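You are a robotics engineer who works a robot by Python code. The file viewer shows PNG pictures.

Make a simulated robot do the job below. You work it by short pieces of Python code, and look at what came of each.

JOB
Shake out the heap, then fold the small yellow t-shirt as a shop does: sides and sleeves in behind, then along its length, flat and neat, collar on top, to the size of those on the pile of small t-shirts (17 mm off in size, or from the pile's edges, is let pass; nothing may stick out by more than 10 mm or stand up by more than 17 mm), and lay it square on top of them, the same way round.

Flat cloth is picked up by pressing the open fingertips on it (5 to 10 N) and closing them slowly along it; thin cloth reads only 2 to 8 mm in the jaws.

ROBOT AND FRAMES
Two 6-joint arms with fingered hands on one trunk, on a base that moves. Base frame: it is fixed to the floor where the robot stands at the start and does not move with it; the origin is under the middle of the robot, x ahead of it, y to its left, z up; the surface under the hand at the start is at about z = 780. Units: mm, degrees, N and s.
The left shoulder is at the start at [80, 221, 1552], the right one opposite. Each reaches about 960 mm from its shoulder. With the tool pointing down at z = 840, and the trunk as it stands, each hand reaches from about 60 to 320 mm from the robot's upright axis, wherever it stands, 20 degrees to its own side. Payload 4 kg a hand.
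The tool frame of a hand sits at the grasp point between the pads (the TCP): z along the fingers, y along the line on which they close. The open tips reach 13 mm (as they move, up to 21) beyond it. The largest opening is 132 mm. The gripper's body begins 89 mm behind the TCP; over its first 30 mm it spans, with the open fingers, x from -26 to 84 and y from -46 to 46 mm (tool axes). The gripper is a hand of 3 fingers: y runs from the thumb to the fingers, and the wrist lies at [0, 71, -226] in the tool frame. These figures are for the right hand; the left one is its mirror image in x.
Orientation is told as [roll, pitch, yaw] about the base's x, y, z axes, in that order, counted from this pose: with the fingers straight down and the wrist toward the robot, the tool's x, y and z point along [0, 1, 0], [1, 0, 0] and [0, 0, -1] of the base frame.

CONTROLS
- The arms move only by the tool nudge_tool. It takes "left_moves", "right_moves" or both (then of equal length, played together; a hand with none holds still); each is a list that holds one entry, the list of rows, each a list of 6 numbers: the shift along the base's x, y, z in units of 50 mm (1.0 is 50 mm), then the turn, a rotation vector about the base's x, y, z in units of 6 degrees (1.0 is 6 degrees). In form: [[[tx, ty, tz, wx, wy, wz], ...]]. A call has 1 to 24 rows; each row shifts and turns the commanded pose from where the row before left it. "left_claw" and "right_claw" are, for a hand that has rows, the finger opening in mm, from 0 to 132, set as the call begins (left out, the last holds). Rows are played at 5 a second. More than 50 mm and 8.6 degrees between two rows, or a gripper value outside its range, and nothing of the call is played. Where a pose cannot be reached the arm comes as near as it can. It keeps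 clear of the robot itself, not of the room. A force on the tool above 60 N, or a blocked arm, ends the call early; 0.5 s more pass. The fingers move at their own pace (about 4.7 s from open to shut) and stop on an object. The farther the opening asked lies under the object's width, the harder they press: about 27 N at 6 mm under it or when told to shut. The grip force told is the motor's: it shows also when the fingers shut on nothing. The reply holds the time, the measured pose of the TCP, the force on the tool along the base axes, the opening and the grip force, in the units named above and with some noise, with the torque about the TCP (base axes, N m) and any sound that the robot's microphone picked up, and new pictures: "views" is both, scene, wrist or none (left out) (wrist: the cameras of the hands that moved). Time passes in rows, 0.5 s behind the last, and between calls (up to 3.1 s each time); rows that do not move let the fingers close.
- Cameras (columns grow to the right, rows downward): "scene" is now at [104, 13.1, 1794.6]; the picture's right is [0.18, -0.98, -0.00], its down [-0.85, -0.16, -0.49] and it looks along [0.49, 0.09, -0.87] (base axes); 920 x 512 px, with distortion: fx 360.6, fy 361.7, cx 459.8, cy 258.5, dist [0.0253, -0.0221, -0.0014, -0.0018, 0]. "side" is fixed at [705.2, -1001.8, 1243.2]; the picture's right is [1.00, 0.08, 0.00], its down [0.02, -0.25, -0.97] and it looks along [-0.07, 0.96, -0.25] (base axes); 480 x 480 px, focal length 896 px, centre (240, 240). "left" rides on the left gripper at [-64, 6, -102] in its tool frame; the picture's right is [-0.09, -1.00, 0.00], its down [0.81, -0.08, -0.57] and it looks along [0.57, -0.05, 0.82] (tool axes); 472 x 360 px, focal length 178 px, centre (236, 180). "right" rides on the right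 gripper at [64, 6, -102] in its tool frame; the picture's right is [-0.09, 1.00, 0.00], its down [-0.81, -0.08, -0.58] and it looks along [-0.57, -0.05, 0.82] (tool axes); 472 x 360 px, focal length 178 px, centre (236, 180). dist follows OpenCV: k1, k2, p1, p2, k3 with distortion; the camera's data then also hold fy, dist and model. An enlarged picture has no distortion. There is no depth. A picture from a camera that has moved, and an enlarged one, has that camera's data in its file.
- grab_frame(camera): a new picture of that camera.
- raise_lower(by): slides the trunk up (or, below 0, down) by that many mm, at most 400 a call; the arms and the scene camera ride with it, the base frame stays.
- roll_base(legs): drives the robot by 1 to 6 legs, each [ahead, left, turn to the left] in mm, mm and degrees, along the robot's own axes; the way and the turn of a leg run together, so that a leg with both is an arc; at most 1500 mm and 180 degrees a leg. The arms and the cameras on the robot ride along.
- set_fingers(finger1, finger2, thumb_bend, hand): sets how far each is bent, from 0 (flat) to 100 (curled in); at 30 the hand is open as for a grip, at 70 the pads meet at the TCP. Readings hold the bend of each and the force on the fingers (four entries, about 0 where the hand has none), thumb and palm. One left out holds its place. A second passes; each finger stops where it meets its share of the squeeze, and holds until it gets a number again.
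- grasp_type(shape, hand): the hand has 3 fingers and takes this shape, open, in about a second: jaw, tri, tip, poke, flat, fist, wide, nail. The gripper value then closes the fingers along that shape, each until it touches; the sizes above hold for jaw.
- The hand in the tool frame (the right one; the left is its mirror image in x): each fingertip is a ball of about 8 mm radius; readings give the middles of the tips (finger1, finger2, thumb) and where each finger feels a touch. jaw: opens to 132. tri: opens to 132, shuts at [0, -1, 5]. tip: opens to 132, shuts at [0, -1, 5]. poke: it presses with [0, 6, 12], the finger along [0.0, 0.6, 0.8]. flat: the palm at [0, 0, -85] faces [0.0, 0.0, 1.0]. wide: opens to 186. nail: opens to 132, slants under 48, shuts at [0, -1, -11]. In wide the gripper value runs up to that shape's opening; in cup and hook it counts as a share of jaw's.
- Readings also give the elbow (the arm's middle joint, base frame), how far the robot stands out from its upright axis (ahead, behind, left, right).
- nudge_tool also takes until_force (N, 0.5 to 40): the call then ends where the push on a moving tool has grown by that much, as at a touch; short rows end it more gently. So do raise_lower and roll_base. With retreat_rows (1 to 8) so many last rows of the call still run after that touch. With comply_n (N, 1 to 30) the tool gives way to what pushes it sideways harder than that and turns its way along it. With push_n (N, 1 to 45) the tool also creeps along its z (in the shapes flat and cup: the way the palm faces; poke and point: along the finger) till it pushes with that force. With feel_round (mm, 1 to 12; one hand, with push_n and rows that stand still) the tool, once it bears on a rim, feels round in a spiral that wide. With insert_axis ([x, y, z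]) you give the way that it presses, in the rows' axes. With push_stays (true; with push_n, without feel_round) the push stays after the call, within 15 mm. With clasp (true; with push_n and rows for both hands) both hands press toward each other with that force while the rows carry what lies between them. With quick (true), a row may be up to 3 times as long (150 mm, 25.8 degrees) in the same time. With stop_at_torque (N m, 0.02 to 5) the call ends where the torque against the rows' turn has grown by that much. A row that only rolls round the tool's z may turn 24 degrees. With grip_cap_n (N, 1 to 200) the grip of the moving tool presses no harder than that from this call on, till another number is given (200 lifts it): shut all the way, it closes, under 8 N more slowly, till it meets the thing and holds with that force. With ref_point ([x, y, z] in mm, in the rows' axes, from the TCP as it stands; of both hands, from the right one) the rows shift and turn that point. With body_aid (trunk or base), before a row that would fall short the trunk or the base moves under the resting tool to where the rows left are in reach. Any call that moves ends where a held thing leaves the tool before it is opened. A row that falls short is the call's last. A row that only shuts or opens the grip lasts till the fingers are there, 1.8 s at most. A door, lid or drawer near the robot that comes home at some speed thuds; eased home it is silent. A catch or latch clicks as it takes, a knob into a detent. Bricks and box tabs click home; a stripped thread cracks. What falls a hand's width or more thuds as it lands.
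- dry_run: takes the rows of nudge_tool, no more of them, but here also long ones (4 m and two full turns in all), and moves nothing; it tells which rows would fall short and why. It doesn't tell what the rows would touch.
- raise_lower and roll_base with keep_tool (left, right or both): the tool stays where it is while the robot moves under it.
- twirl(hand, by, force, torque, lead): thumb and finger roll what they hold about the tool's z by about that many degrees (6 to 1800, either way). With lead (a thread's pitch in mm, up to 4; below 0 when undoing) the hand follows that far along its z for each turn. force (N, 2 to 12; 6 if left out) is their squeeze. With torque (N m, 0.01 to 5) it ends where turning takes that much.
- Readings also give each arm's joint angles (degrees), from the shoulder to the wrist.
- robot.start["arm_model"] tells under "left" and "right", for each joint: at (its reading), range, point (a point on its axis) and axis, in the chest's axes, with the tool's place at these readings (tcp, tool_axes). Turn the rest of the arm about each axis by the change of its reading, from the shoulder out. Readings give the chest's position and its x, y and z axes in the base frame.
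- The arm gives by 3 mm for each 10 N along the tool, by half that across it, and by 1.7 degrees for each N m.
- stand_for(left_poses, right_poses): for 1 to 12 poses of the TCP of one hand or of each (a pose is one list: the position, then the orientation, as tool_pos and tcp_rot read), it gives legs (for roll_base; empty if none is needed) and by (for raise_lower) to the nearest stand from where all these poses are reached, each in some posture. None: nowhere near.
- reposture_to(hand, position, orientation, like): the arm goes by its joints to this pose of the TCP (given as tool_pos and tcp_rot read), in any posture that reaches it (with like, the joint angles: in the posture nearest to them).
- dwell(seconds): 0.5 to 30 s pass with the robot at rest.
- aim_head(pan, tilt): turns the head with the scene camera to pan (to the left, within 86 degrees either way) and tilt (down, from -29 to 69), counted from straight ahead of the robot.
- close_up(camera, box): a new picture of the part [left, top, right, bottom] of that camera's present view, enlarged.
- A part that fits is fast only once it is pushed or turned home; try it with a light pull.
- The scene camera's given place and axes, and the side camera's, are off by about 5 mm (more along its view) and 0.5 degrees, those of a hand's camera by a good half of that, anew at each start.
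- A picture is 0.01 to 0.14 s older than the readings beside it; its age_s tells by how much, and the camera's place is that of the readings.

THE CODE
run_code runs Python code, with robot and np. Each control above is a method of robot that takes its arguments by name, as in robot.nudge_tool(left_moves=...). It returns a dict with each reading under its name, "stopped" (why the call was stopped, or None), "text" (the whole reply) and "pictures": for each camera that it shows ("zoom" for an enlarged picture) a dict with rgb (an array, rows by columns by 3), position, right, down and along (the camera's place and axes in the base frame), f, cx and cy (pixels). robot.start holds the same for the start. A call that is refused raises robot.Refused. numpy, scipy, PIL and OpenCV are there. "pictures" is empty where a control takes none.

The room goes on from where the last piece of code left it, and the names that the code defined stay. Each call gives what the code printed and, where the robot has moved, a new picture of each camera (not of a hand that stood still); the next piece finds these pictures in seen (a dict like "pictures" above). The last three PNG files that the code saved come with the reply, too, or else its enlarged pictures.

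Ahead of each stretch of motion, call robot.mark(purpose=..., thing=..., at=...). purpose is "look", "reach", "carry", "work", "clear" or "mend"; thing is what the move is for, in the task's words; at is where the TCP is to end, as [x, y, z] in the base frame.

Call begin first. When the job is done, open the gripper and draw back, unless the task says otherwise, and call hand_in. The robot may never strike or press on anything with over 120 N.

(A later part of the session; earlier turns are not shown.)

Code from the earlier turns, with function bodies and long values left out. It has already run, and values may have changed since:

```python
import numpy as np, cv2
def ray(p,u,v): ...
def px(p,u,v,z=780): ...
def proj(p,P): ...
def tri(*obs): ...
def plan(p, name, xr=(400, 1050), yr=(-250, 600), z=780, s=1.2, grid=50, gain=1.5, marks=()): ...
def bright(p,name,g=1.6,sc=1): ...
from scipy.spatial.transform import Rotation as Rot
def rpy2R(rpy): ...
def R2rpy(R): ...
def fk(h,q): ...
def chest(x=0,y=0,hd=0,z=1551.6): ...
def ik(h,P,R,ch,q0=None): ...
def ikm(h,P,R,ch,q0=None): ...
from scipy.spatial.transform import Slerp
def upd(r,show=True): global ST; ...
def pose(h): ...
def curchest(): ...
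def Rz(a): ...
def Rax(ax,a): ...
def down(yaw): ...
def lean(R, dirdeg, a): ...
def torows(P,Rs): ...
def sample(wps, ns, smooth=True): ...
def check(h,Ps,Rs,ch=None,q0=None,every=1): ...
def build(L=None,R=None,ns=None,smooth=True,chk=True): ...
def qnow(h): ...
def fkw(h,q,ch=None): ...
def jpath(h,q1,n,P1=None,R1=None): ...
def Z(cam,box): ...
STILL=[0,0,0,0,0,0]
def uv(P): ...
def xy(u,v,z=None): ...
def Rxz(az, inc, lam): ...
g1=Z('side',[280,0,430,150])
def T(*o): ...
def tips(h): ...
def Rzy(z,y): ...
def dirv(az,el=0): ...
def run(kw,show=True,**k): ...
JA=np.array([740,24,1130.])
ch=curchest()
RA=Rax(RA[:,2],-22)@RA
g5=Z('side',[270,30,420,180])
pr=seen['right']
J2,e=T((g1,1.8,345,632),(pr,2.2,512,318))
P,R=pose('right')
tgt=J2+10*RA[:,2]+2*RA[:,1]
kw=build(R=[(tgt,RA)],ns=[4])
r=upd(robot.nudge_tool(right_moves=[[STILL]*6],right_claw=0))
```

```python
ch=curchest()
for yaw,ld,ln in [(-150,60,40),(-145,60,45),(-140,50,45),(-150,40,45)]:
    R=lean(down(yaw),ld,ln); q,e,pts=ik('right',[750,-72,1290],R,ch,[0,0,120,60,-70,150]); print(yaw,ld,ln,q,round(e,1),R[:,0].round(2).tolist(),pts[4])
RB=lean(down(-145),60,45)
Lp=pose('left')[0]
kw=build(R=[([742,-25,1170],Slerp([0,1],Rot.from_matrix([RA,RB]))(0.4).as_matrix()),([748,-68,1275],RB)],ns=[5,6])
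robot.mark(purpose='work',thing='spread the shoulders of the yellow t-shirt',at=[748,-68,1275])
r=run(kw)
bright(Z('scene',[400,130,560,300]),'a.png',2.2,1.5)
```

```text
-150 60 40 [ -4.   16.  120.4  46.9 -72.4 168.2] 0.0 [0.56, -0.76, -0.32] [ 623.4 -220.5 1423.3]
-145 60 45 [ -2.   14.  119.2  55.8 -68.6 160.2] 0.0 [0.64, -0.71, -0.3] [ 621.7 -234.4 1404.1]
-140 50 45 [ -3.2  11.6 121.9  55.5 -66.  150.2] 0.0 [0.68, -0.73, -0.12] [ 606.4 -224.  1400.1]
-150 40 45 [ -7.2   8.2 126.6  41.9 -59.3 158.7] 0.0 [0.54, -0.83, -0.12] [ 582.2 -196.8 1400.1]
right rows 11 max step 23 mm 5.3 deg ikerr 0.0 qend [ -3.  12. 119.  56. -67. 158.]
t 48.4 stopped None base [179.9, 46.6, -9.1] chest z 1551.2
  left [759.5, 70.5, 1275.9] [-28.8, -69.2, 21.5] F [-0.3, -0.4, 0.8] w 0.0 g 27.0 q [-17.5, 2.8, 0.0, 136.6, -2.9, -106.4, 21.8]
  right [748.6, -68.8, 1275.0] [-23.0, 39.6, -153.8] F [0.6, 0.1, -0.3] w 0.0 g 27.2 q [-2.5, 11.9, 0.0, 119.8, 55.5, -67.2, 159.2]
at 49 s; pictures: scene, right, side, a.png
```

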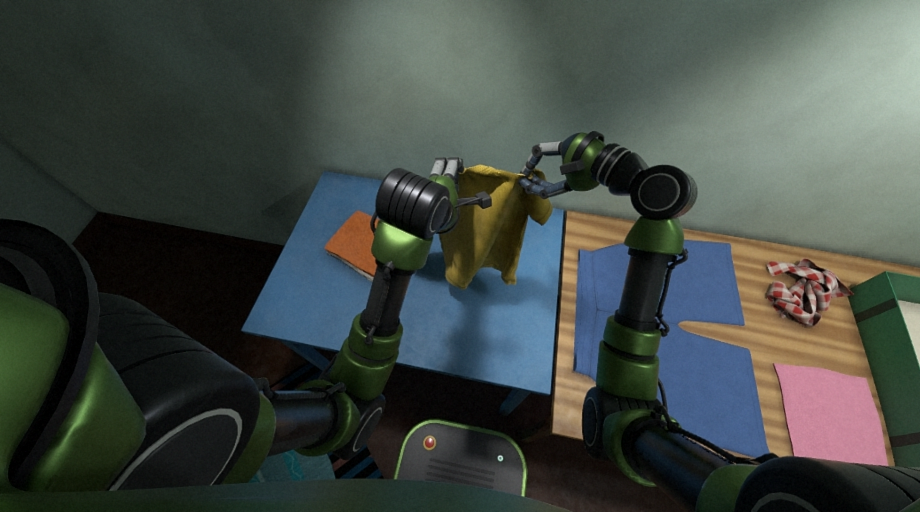

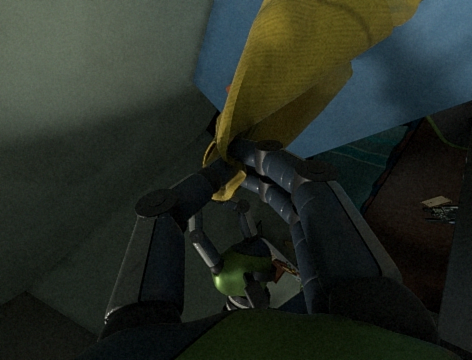

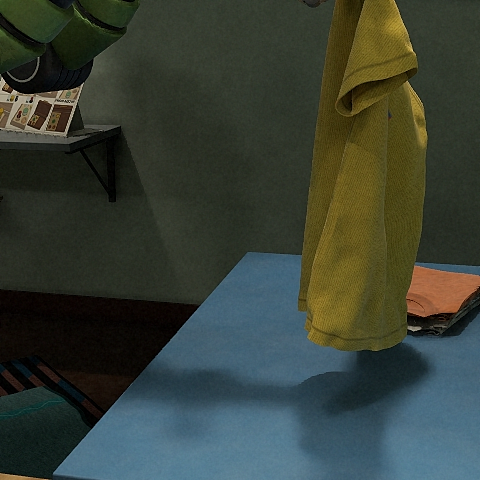

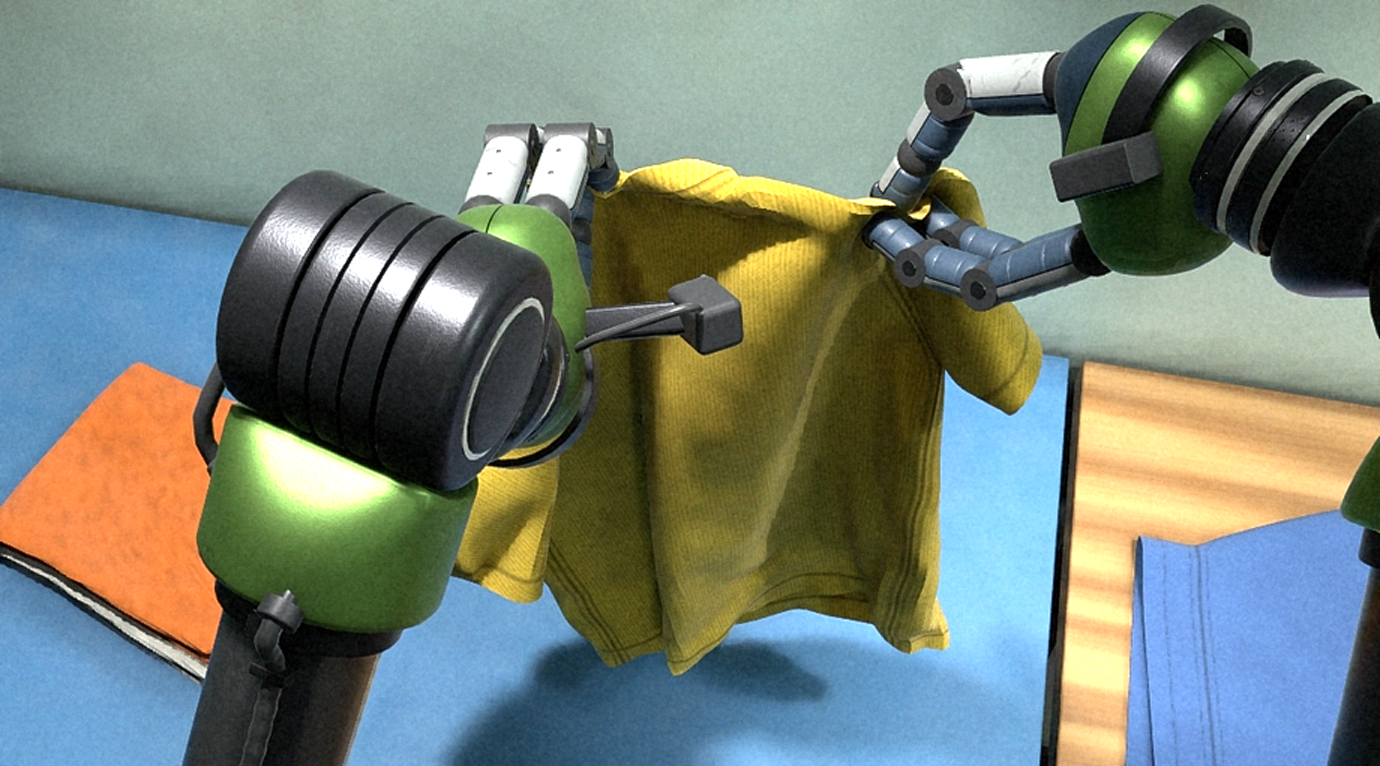

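```python
robot.mark(purpose='work',thing='let the collar of the yellow t-shirt down',at=[755,35,1215])
RL0=pose('left')[1]
kw=build(L=[([755,35,1215],RL0)],R=[([750,-60,1310],RB)],ns=[4])
r=run(kw)
robot.mark(purpose='reach',thing='left shoulder of the yellow t-shirt',at=[740,0,1100])
r=upd(robot.nudge_tool(left_moves=[[STILL]*4],left_claw=46))
LA=Rzy(dirv(-85,-10),dirv(-175)); LA=Rax(LA[:,2],28)@LA
q,e,_=ik('left',[735,110,1120],LA,curchest(),[0,0,95,100,-45,150]);print(q,e)
sl=Slerp([0,1],Rot.from_matrix([RL0,LA]))
kw=build(L=[([715,85,1205],sl(0.15).as_matrix()),([720,125,1160],sl(0.6).as_matrix()),([735,115,1120],LA)],ns=[4,9,8])
r=run(kw)
```

```text
left rows 4 max step 18 mm 0.0 deg ikerr 0.0 qend [-23.  -1. 128.  -6. -95.  27.]
right rows 4 max step 9 mm 0.1 deg ikerr 0.0 qend [ -4.  16. 121.  53. -70. 164.]
t 50.6 stopped None base [179.9, 46.6, -9.1] chest z 1551.2
  left [755.0, 34.2, 1215.5] [-29.0, -69.2, 21.4] F [0.3, -0.5, 1.3] w 0.0 g 26.9 q [-23.5, -1.8, 0.0, 129.1, -5.9, -94.7, 27.0]
  right [750.0, -59.1, 1310.3] [-22.9, 40.0, -153.3] F [0.3, 0.4, -1.3] w 0.0 g 27.3 q [-3.8, 15.4, 0.0, 121.9, 53.3, -69.7, 164.1]
t 52.2 stopped None base [179.9, 46.6, -9.1] chest z 1551.2
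  left [754.9, 34.6, 1215.3] [-28.9, -69.2, 21.1] F [0.5, -0.2, 0.5] w 46.1 g 0.0 q [-23.3, -1.8, 0.0, 129.2, -5.7, -94.7, 26.7]
  right [750.1, -59.3, 1310.4] [-22.9, 40.0, -153.3] F [0.4, 0.3, -0.5] w 0.0 g 26.5 q [-3.7, 15.4, 0.0, 121.9, 53.3, -69.7, 164.1]
[ 21.5  -1.   89.  101.6 -63.3 144.8] 4.441366099317492e-13
left rows 21 max step 20 mm 7.8 deg ikerr 92.7 qend [  18.   -5.  109.   66.  -55. -172.]
NOT RUN: left hand would fall short: row 16, 17, 18, 19, 20, 21 (row 16: joint 6 at its end (1 is at the shoulder); short by 6.0 mm and 7.0 degrees; another posture of the arm reaches the last pose; with body_aid the robot looks for a place from which the rows are in reach)
left fingertips at the last pose, as now bent (base frame): [[714.0, 112.0, 1094.0], [703.0, 108.0, 1115.0], [764.0, 111.0, 1134.0]]
Traceback (most recent call last):
  File "code27", line 12, in <module>
    r=run(kw)
  File "code22", line 8, in run
    print('NOT RUN:',t); raise RuntimeError('unreachable')
                         ^^^^^^^^^^^^^^^^^^^^^^^^^^^^^^^^^
RuntimeError: unreachable
at 53 s; pictures: scene, right, left, side
```

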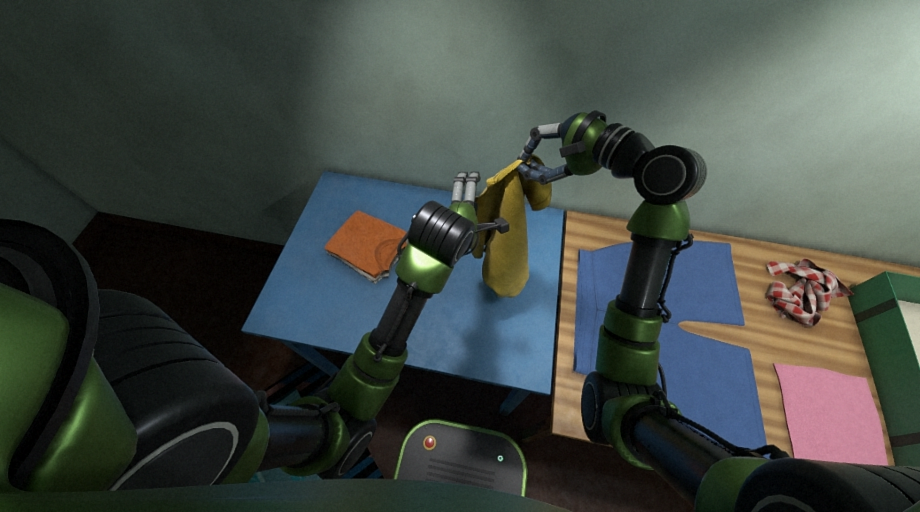

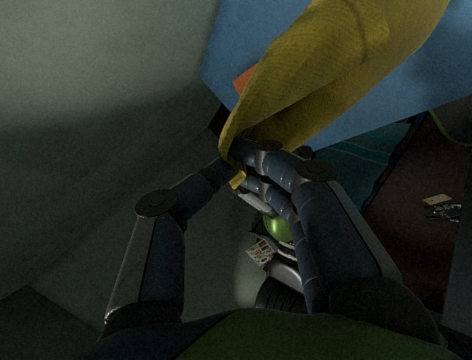

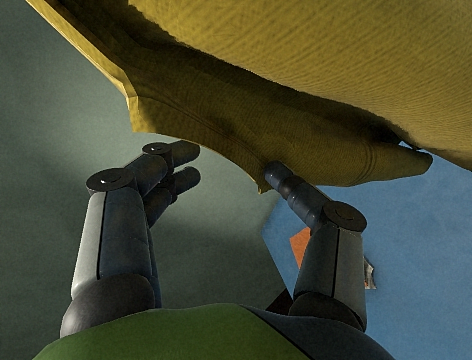

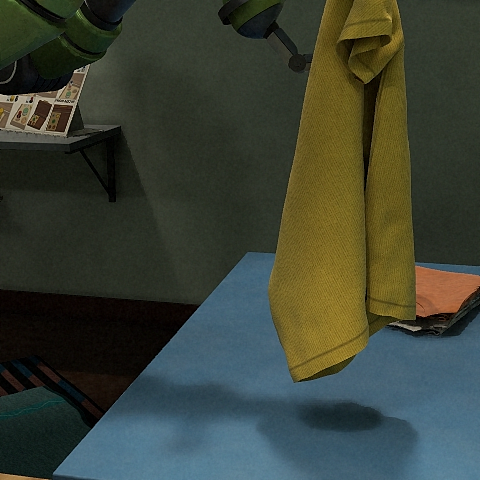

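```python
qA,e,_=ik('left',[735,120,1125],LA,curchest(),[21,-1,89,101,-63,145])
q0=qnow('left')
mids=[fkw('left',q0+(qA-q0)*s) for s in (0.12,0.4,0.7)]
for m in mids: print(m[0],m[1][:,2].round(2).tolist())
kw=build(L=[([718,80,1212],mids[0][1]),([722,120,1190],mids[1][1]),([730,135,1155],mids[2][1]),([735,120,1125],LA)],ns=[3,7,7,7])
r=run(kw)
```

```text
[ 761.6   49.8 1175. ] [0.9, -0.09, -0.43]
[ 754.7   77.4 1081.7] [0.61, -0.09, -0.79]
[ 724.6   78.9 1051.2] [0.16, -0.53, -0.83]
left rows 24 max step 24 mm 9.6 deg ikerr 0.0 qend [ 23.  -1.  90. 101. -65. 146.]
Traceback (most recent call last):
  File "code28", line 7, in <module>
    r=run(kw)
  File "code22", line 9, in run
    return upd(robot.nudge_tool(**kw,**k),show)
               ~~~~~~~~~~~~~~~~^^^^^^^^^^
Refused: row 11 steps farther than a row can; nothing moved
at 54 s; pictures: scene, side
```

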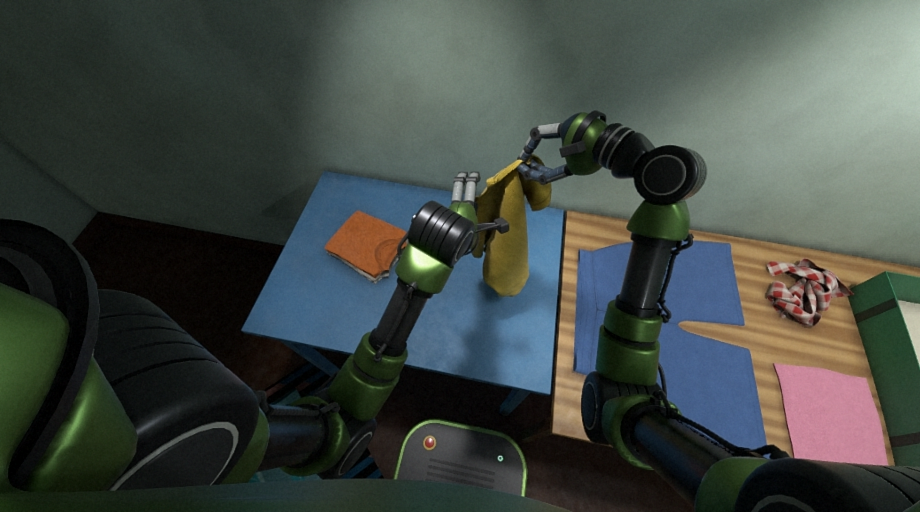

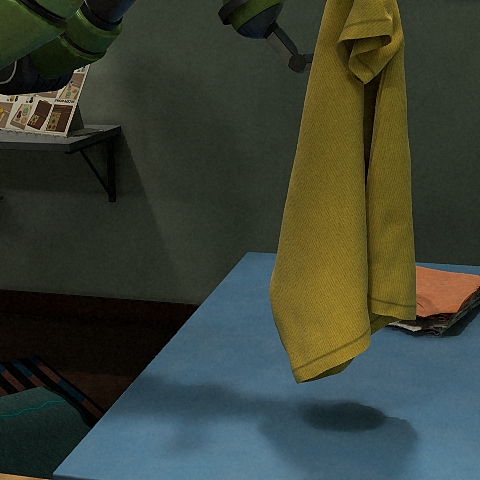

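```python
kw=build(L=[([718,80,1212],mids[0][1]),([722,120,1185],mids[1][1]),([730,125,1140],mids[2][1])],ns=[3,7,8])
r=run(kw)
k1=Z('scene',[440,150,570,300]);k2=Z('side',[250,0,450,200])
bright(k1,'a.png',2.2,1.5);bright(k2,'b.png',2,1.6);bright(robot.grab_frame(camera='left')['pictures']['left'],'c.png',2,2.2)
```

```text
left rows 18 max step 24 mm 8.0 deg ikerr 0.0 qend [ 16.   3. 112.  69. -85. 122.]
t 58.5 stopped None base [179.9, 46.6, -9.1] chest z 1551.2
  left [730.7, 124.8, 1140.0] [4.4, 32.9, 114.5] F [-0.3, -0.8, 0.7] w 46.1 g 0.0 q [16.0, 2.4, 0.0, 113.2, 68.7, -85.4, 122.3]
  right [750.2, -58.7, 1310.4] [-22.9, 40.0, -153.2] F [0.4, 0.1, -0.1] w 0.0 g 27.1 q [-3.7, 15.4, 0.0, 121.9, 53.3, -69.7, 164.1]
at 58 s; pictures: scene, left, side, a.png, b.png, c.png
```

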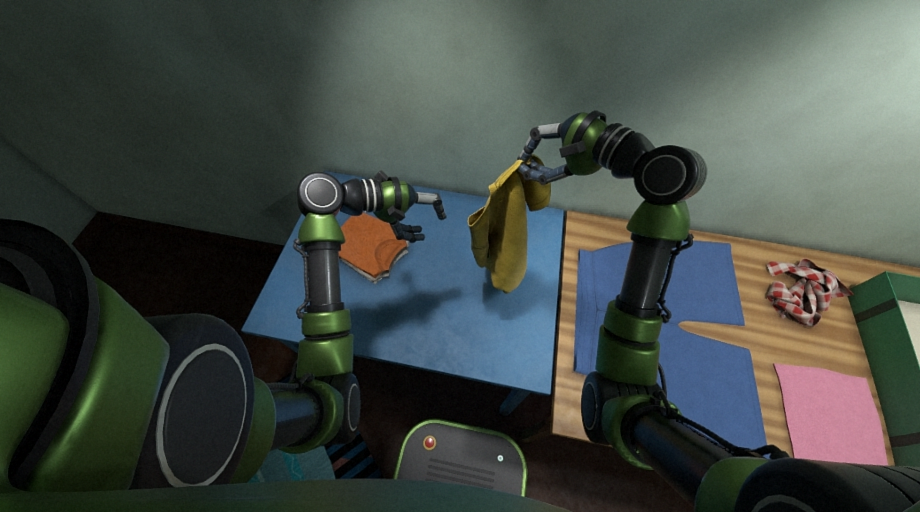

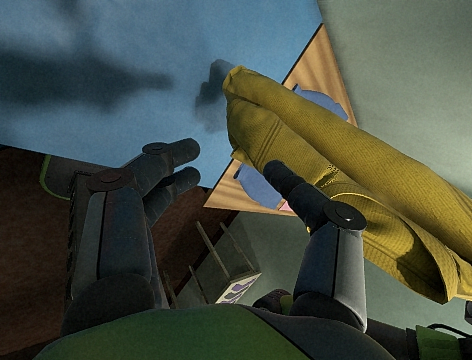

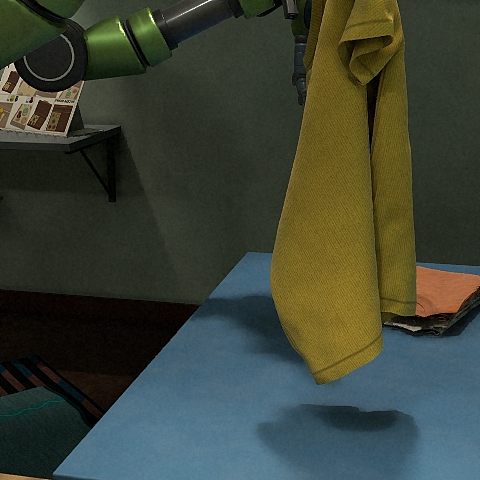

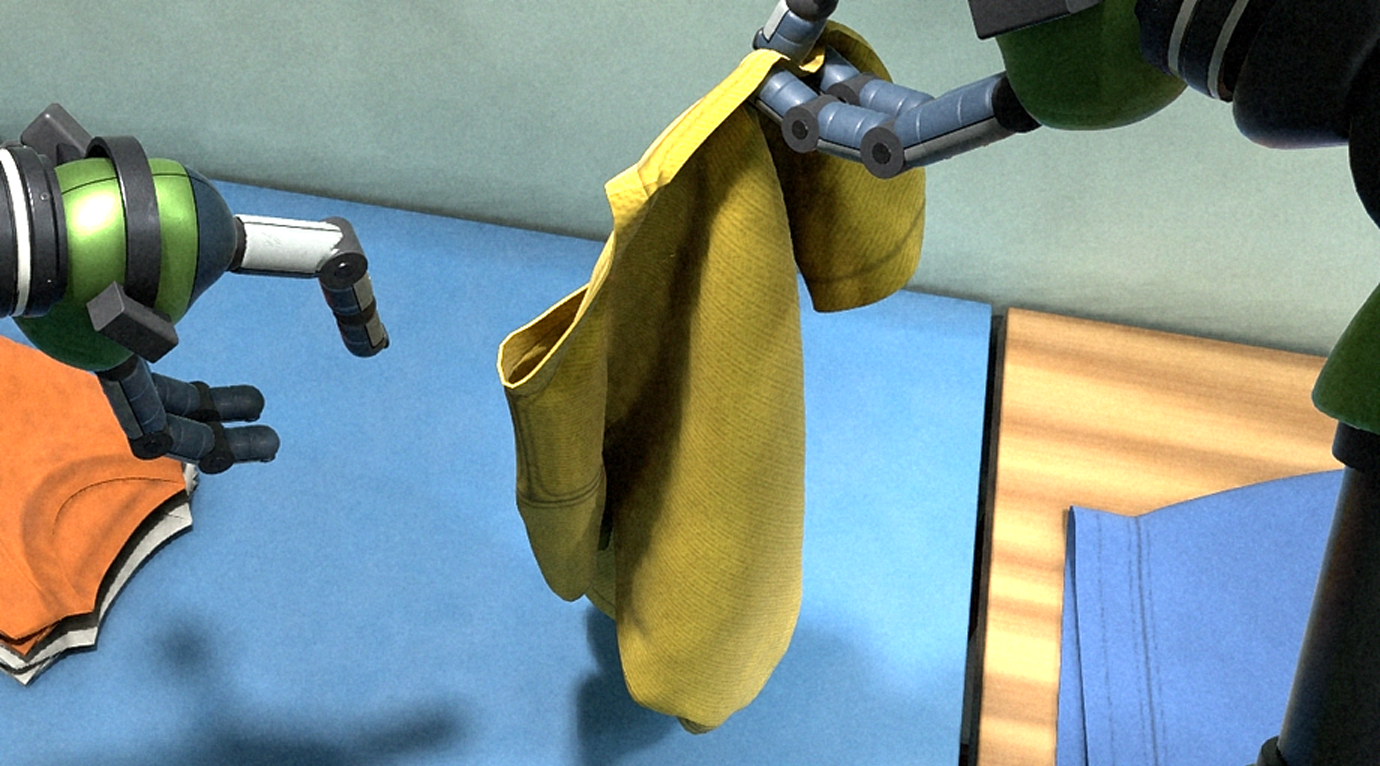

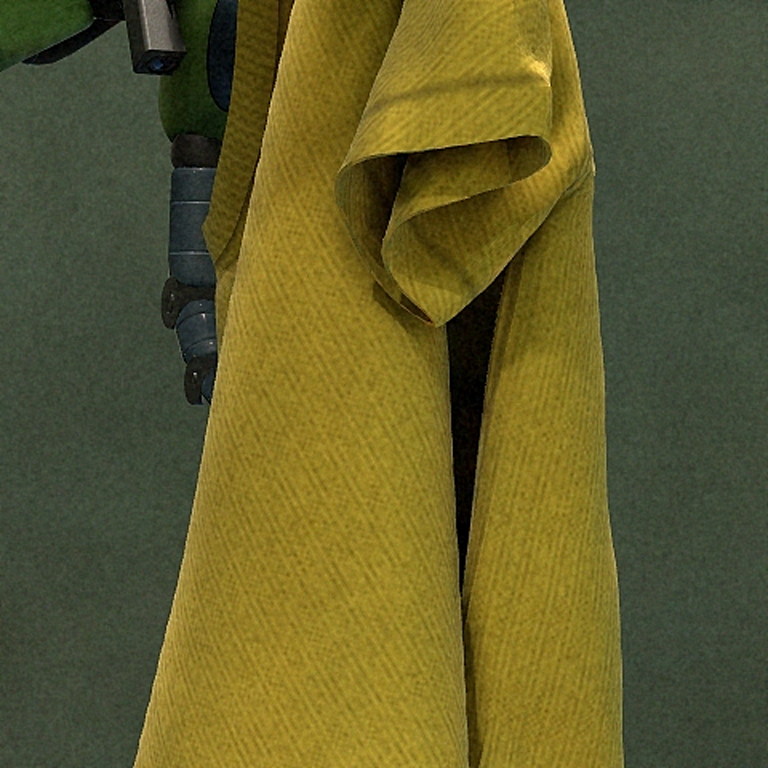

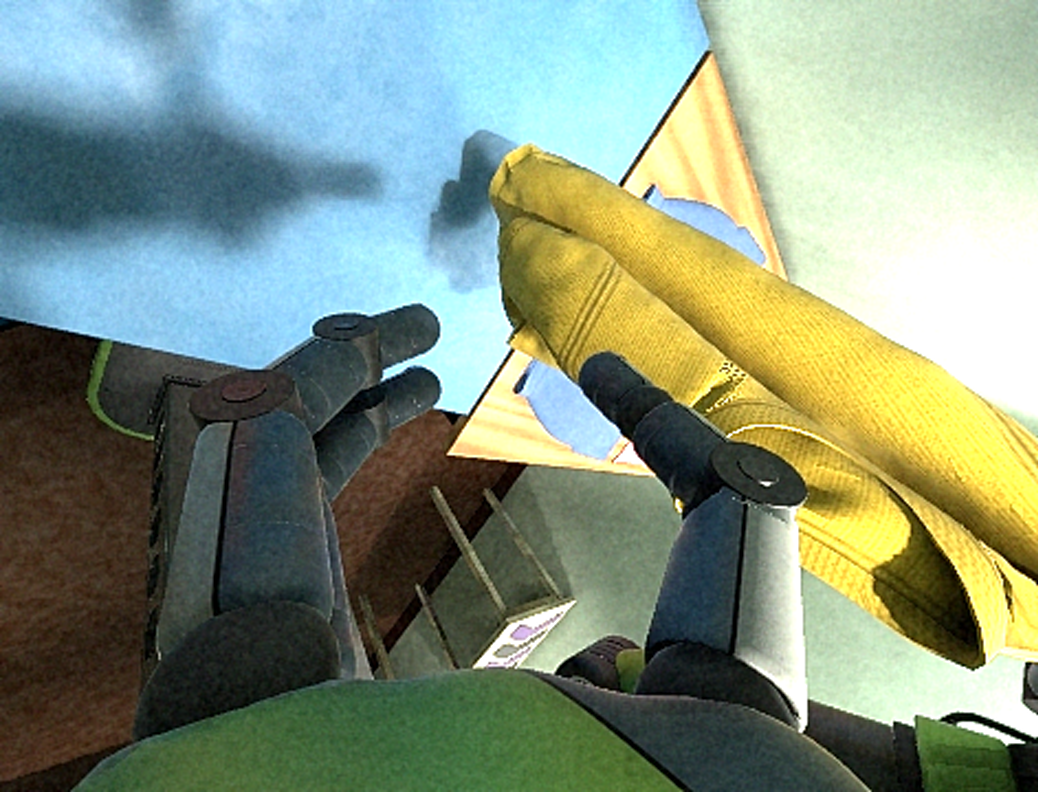

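```python
k3=Z('scene',[455,195,515,270]);k4=Z('left',[215,95,345,215])
bright(k3,'a.png',2.6,1.5);bright(k4,'b.png',1.8,2)
print('neck',T((k1,1.5,508,385),(k2,1.6,205,232)))
```

```text
neck (array([ 700.6,   34.8, 1186.6]), array([4.2, 4.2]))
at 58 s; pictures: a.png, b.png
```

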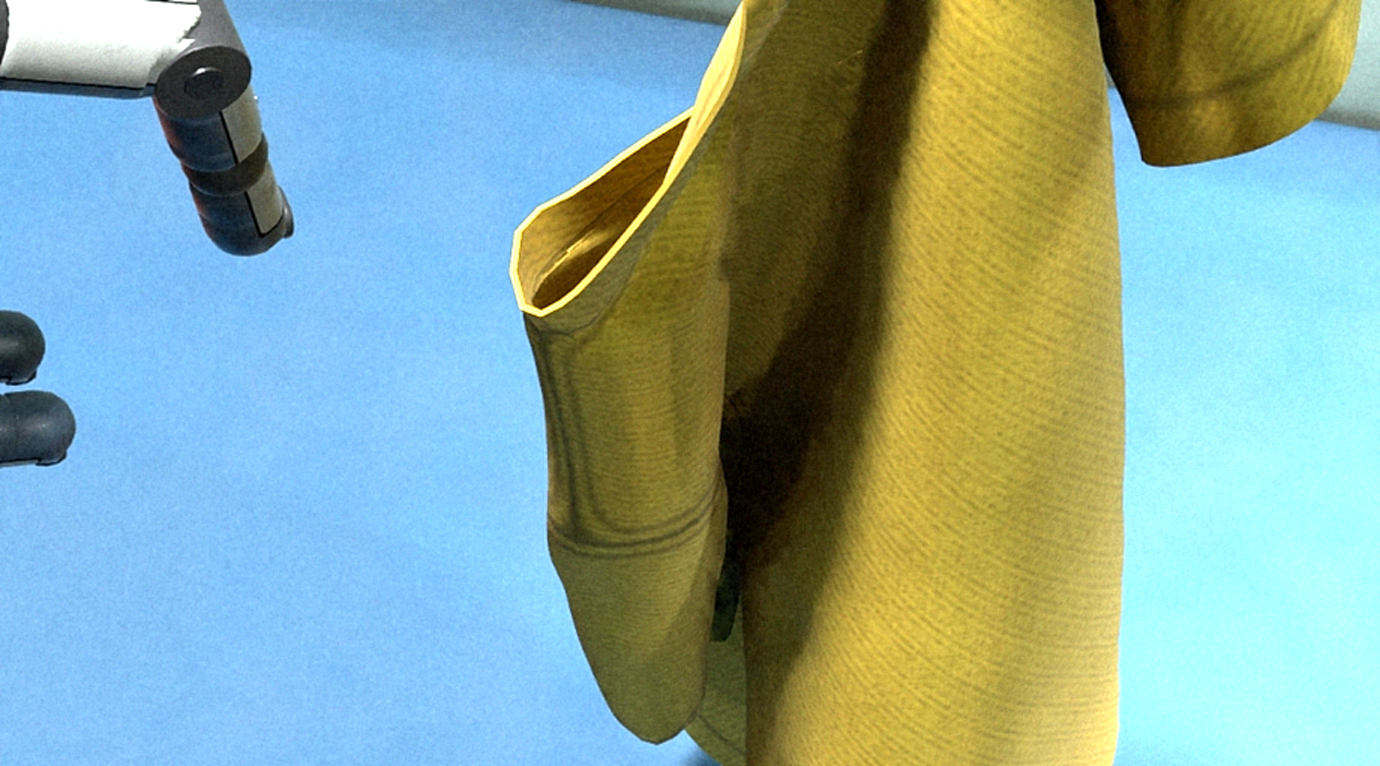

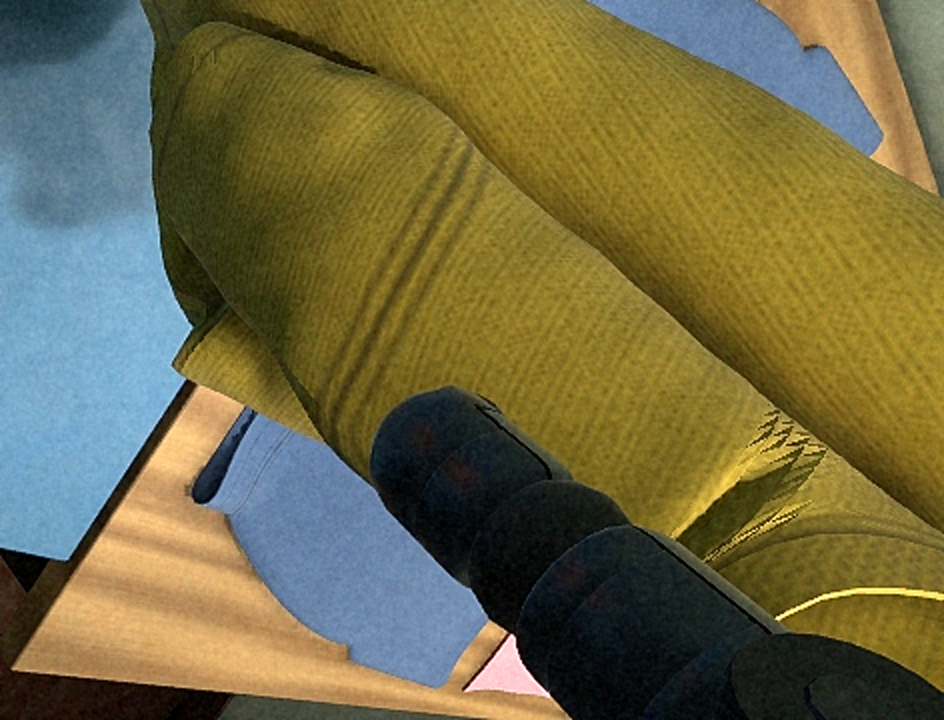

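```python
JB,e=T((k3,1.5,562,538),(k4,2,320,430));print(JB,e)
ch=curchest()
for az in (-50,-65,-80):
  for el in (0,-15):
    out=[]
    for ro in (10,20,30,40):
        R=Rzy(dirv(az,el),dirv(az-90)); R=Rax(R[:,2],ro)@R
        q,e,_=ik('left',JB+10*R[:,2],R,ch,[15,0,95,90,-40,150])
        out.append('%d: e%.0f %s'%(ro,e,np.round(q[3:]).astype(int)))
    print(az,el,out)
```

```text
[ 712.2   29.3 1081. ] [5.7 5.7]
-50 0 ['10: e31 [164 -16  97]', '20: e32 [164 -24  89]', '30: e30 [164 -32  80]', '40: e25 [164 -40  72]']
-50 -15 ['10: e0 [ 97  14 156]', '20: e6 [ 73  12 172]', '30: e16 [164 -12  73]', '40: e10 [164 -20  65]']
-65 0 ['10: e0 [143 -23 119]', '20: e0 [150 -31 105]', '30: e0 [152 -39  95]', '40: e0 [152 -47  87]']
-65 -15 ['10: e0 [ 80 -13 172]', '20: e0 [108 -17 136]', '30: e0 [122 -24 116]', '40: e0 [127 -32 103]']
-80 0 ['10: e0 [114 -41 146]', '20: e0 [123 -46 131]', '30: e0 [129 -53 118]', '40: e0 [133 -60 107]']
-80 -15 ['10: e0 [ 84 -36 166]', '20: e0 [ 96 -39 148]', '30: e0 [105 -44 132]', '40: e0 [112 -51 119]']
at 58 s; pictures: none, as the robot has not moved
```

```python
LA=Rzy(dirv(-70,-10),dirv(-160)); LA=Rax(LA[:,2],16)@LA
JB0=np.array([712,32,1090.])
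kw=build(L=[(JB0-45*LA[:,2],LA)],ns=[9])
r=run(kw)
k5=Z('scene',[440,195,515,270]);k6=Z('left',[160,60,330,220])
bright(k5,'a.png',2.6,1.5);bright(k6,'b.png',1.8,2)
```

```text
left rows 9 max step 8 mm 9.1 deg ikerr 0.0 qend [ 11. -17. 102. 100. -35. 150.]
Traceback (most recent call last):
  File "code32", line 5, in <module>
    r=run(kw)
  File "code22", line 9, in run
    return upd(robot.nudge_tool(**kw,**k),show)
               ~~~~~~~~~~~~~~~~^^^^^^^^^^
Refused: row 1 steps farther than a row can; nothing moved
at 58 s; pictures: scene, side
```

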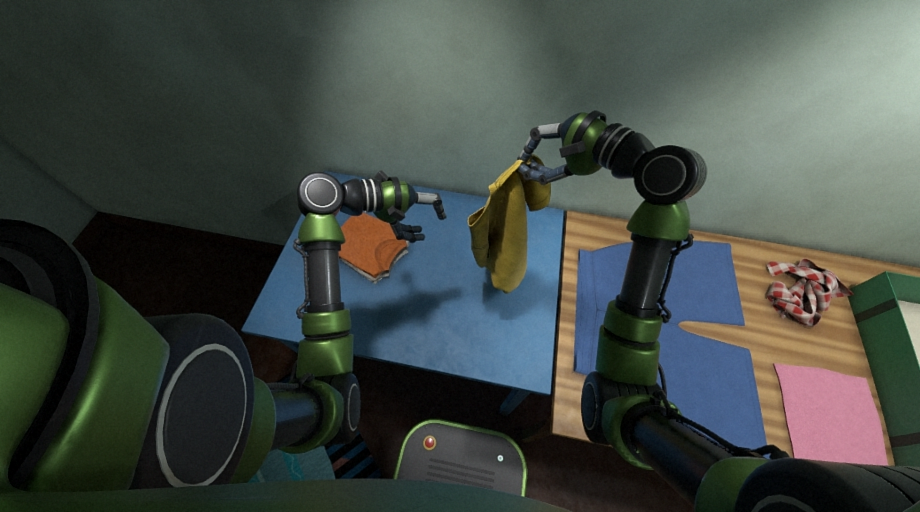

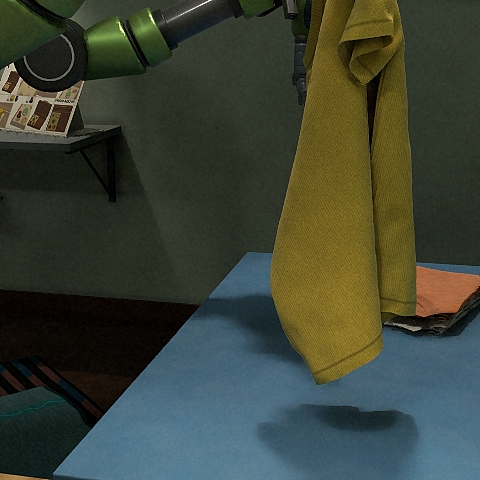

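```python
kw=build(L=[(JB0-45*LA[:,2],LA)],ns=[11])
r=run(kw)
k5=Z('scene',[440,195,515,270]);k6=Z('left',[160,60,330,220])
bright(k5,'a.png',2.6,1.5);bright(k6,'b.png',1.8,2)
```

```text
left rows 11 max step 7 mm 7.5 deg ikerr 0.0 qend [ 11. -17. 102. 100. -35. 150.]
t 61.2 stopped None base [179.9, 46.6, -9.1] chest z 1551.2
  left [696.5, 72.8, 1098.7] [79.7, 15.8, -162.7] F [-1.0, -1.1, 0.8] w 46.1 g 0.0 q [11.3, -17.6, 0.0, 103.3, 100.7, -34.9, 150.1]
  right [750.0, -59.0, 1310.4] [-22.9, 40.0, -153.3] F [0.7, 0.2, -0.2] w 0.0 g 27.2 q [-3.7, 15.4, 0.0, 121.7, 53.4, -69.7, 164.1]
at 61 s; pictures: scene, left, side, a.png, b.png
```

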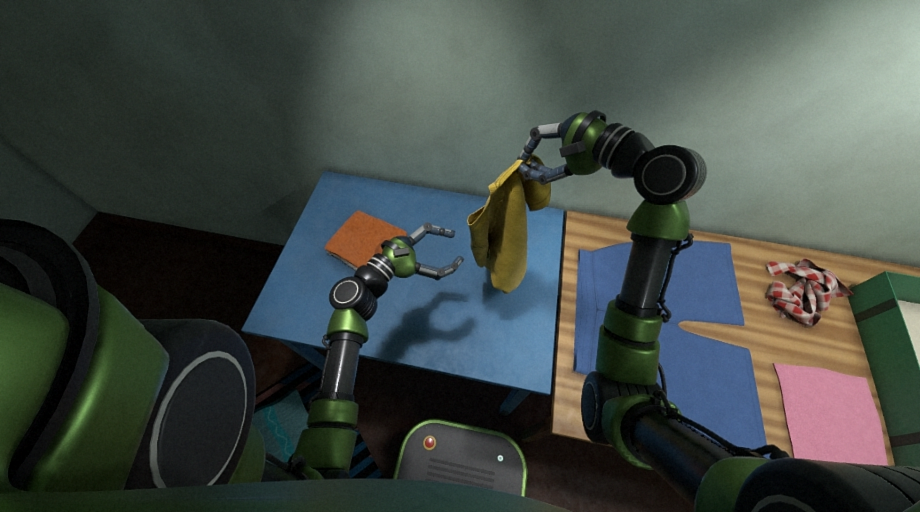

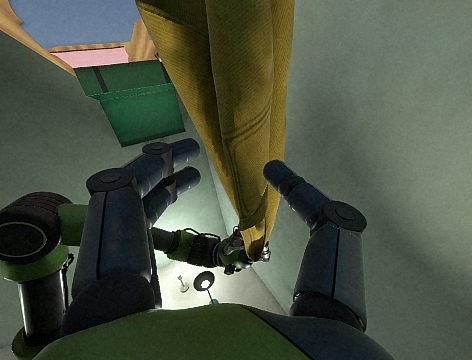

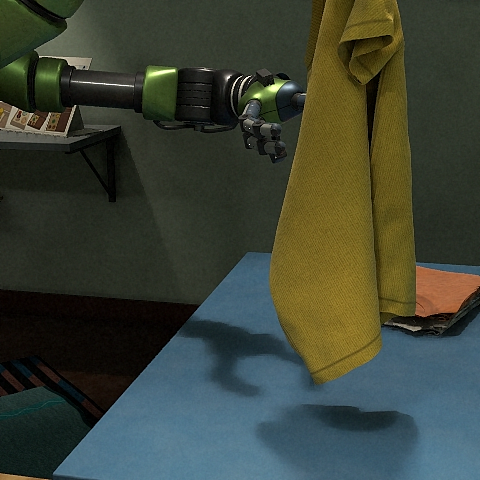

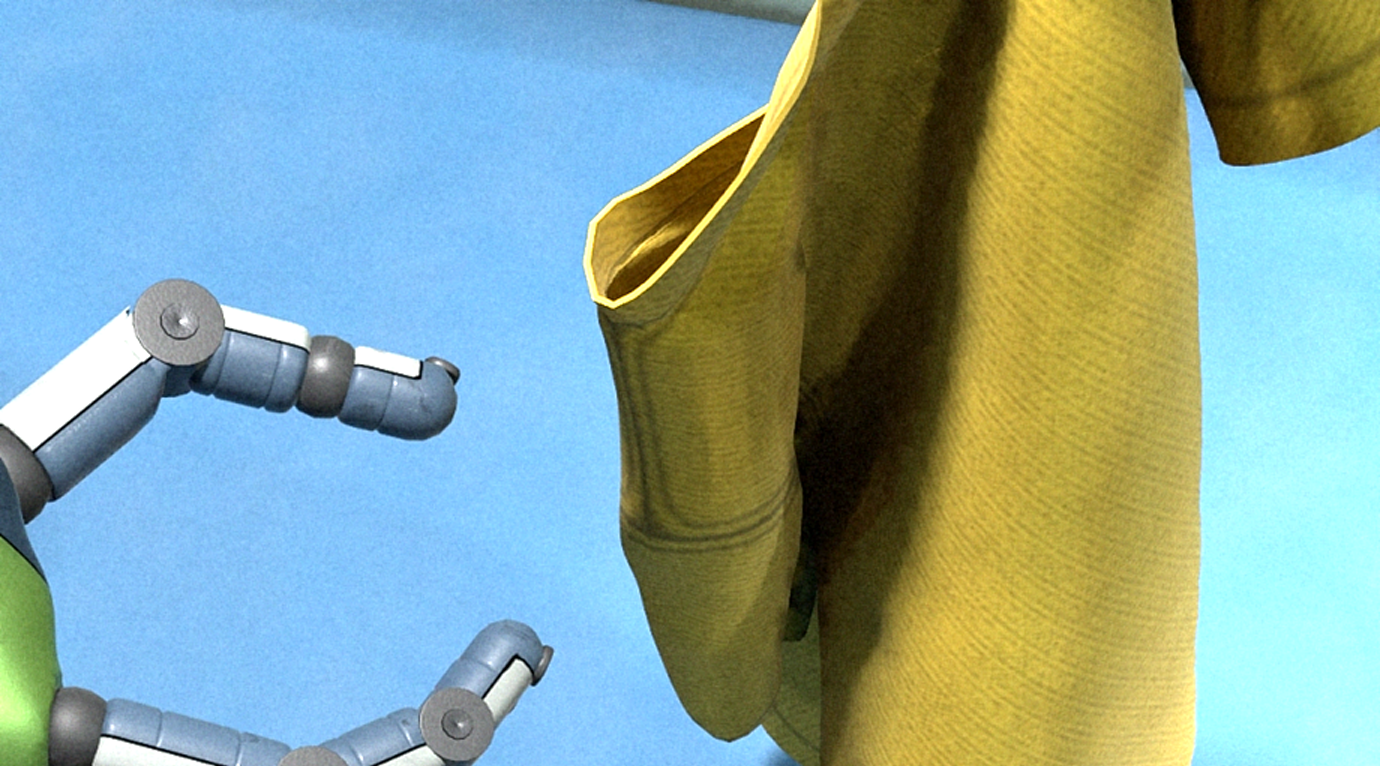

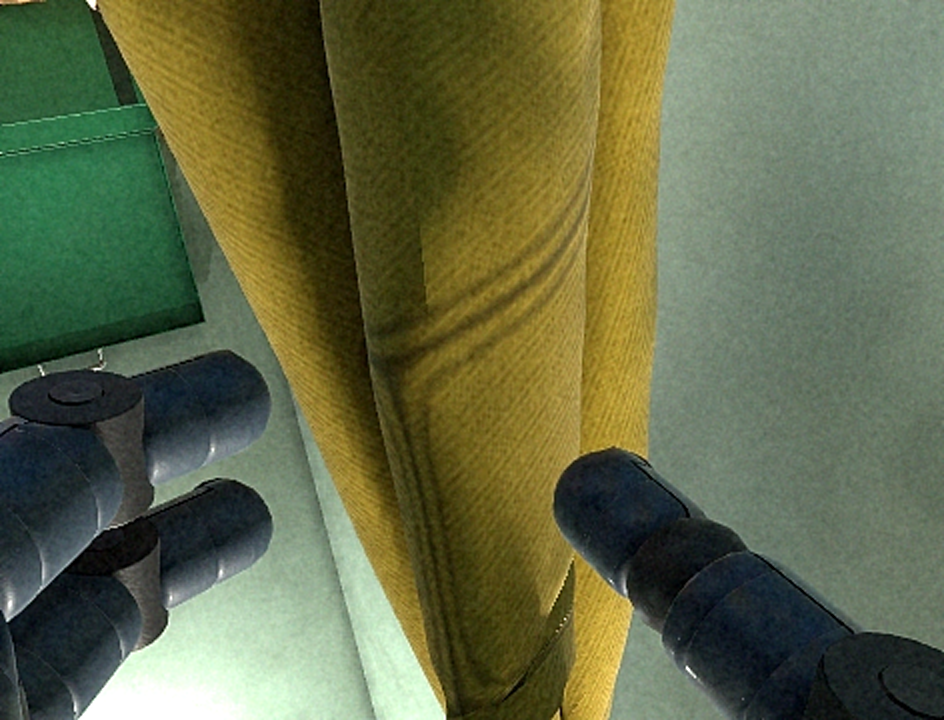

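```python
print(tips('left'),proj(k5,tips('left'))*1.5, 'px/mm',k5['f']*1.5/810)
print(T((k5,1.5,637,533),(k6,2,388,360)))
print('front seam',T((k4,2,322,428),(k6,2,420,345)),T((k4,2,465,145),(k6,2,585,215)))
dU=proj(k5,tips('left'))[2]*1.5-np.array([420,402])
J3,e=T((k5,1.5,637+dU[0],533+dU[1]),(k6,2,388,360));print(dU,J3,e)
P,R=pose('left');print(R.T@(J3-P))
```

```text
[[ 672.6   62.2 1078.4]
 [ 667.1   56.7 1101.2]
 [ 727.3   78.3 1106.6]] [[470.4 711.7]
 [494.  683.8]
 [405.5 432. ]] px/mm 4.571296296296296
(array([ 708.7,   25.3, 1089.4]), array([4., 4.]))
front seam (array([ 709.8,   37.2, 1083. ]), array([0.9, 0.9])) (array([ 765.5,   13.9, 1066.4]), array([8.2, 8.2]))
[-14.5  30. ] [ 705.4   29.1 1087. ] [1.2 1.2]
[-1.9  7.5 45.4]
at 61 s; pictures: none, as the robot has not moved
```

```python
tgt=J3+12*LA[:,2]-3*LA[:,1]
kw=build(L=[(tgt,LA)],ns=[4])
r=run(kw,views='wrist')
bright(r['pictures']['left'],'a.png',1.8,2)
r=upd(robot.nudge_tool(left_moves=[[STILL]*6],left_claw=0))
bright(Z('left',[170,90,310,220]),'b.png',2,2)
bright(Z('scene',[440,195,515,270]),'c.png',2.6,1.2)
```

```text
left rows 4 max step 14 mm 0.0 deg ikerr 0.0 qend [  0. -14.  98. 109. -25. 142.]
t 62.5 stopped None base [179.9, 46.6, -9.1] chest z 1551.2
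  left [711.9, 18.8, 1085.9] [79.7, 15.9, -162.8] F [-1.0, -1.0, 1.1] w 46.1 g 0.0 q [0.1, -14.5, 0.0, 98.6, 109.6, -24.5, 141.0]
  right [750.2, -59.1, 1310.4] [-22.9, 40.0, -153.3] F [0.7, 0.3, -0.3] w 0.0 g 27.4 q [-3.7, 15.4, 0.0, 121.8, 53.4, -69.7, 164.1]
t 66.3 stopped None base [179.9, 46.6, -9.1] chest z 1551.2
  left [711.5, 19.1, 1085.8] [79.7, 15.9, -162.8] F [-1.2, -0.7, 0.9] w 0.0 g 26.6 q [0.1, -14.5, 0.0, 98.7, 109.6, -24.5, 141.0]
  right [750.1, -59.0, 1310.4] [-22.9, 40.0, -153.3] F [0.8, 0.2, -0.2] w 0.0 g 26.6 q [-3.7, 15.4, 0.0, 121.8, 53.4, -69.7, 164.1]
at 67 s; pictures: scene, left, side, a.png, b.png, c.png
```

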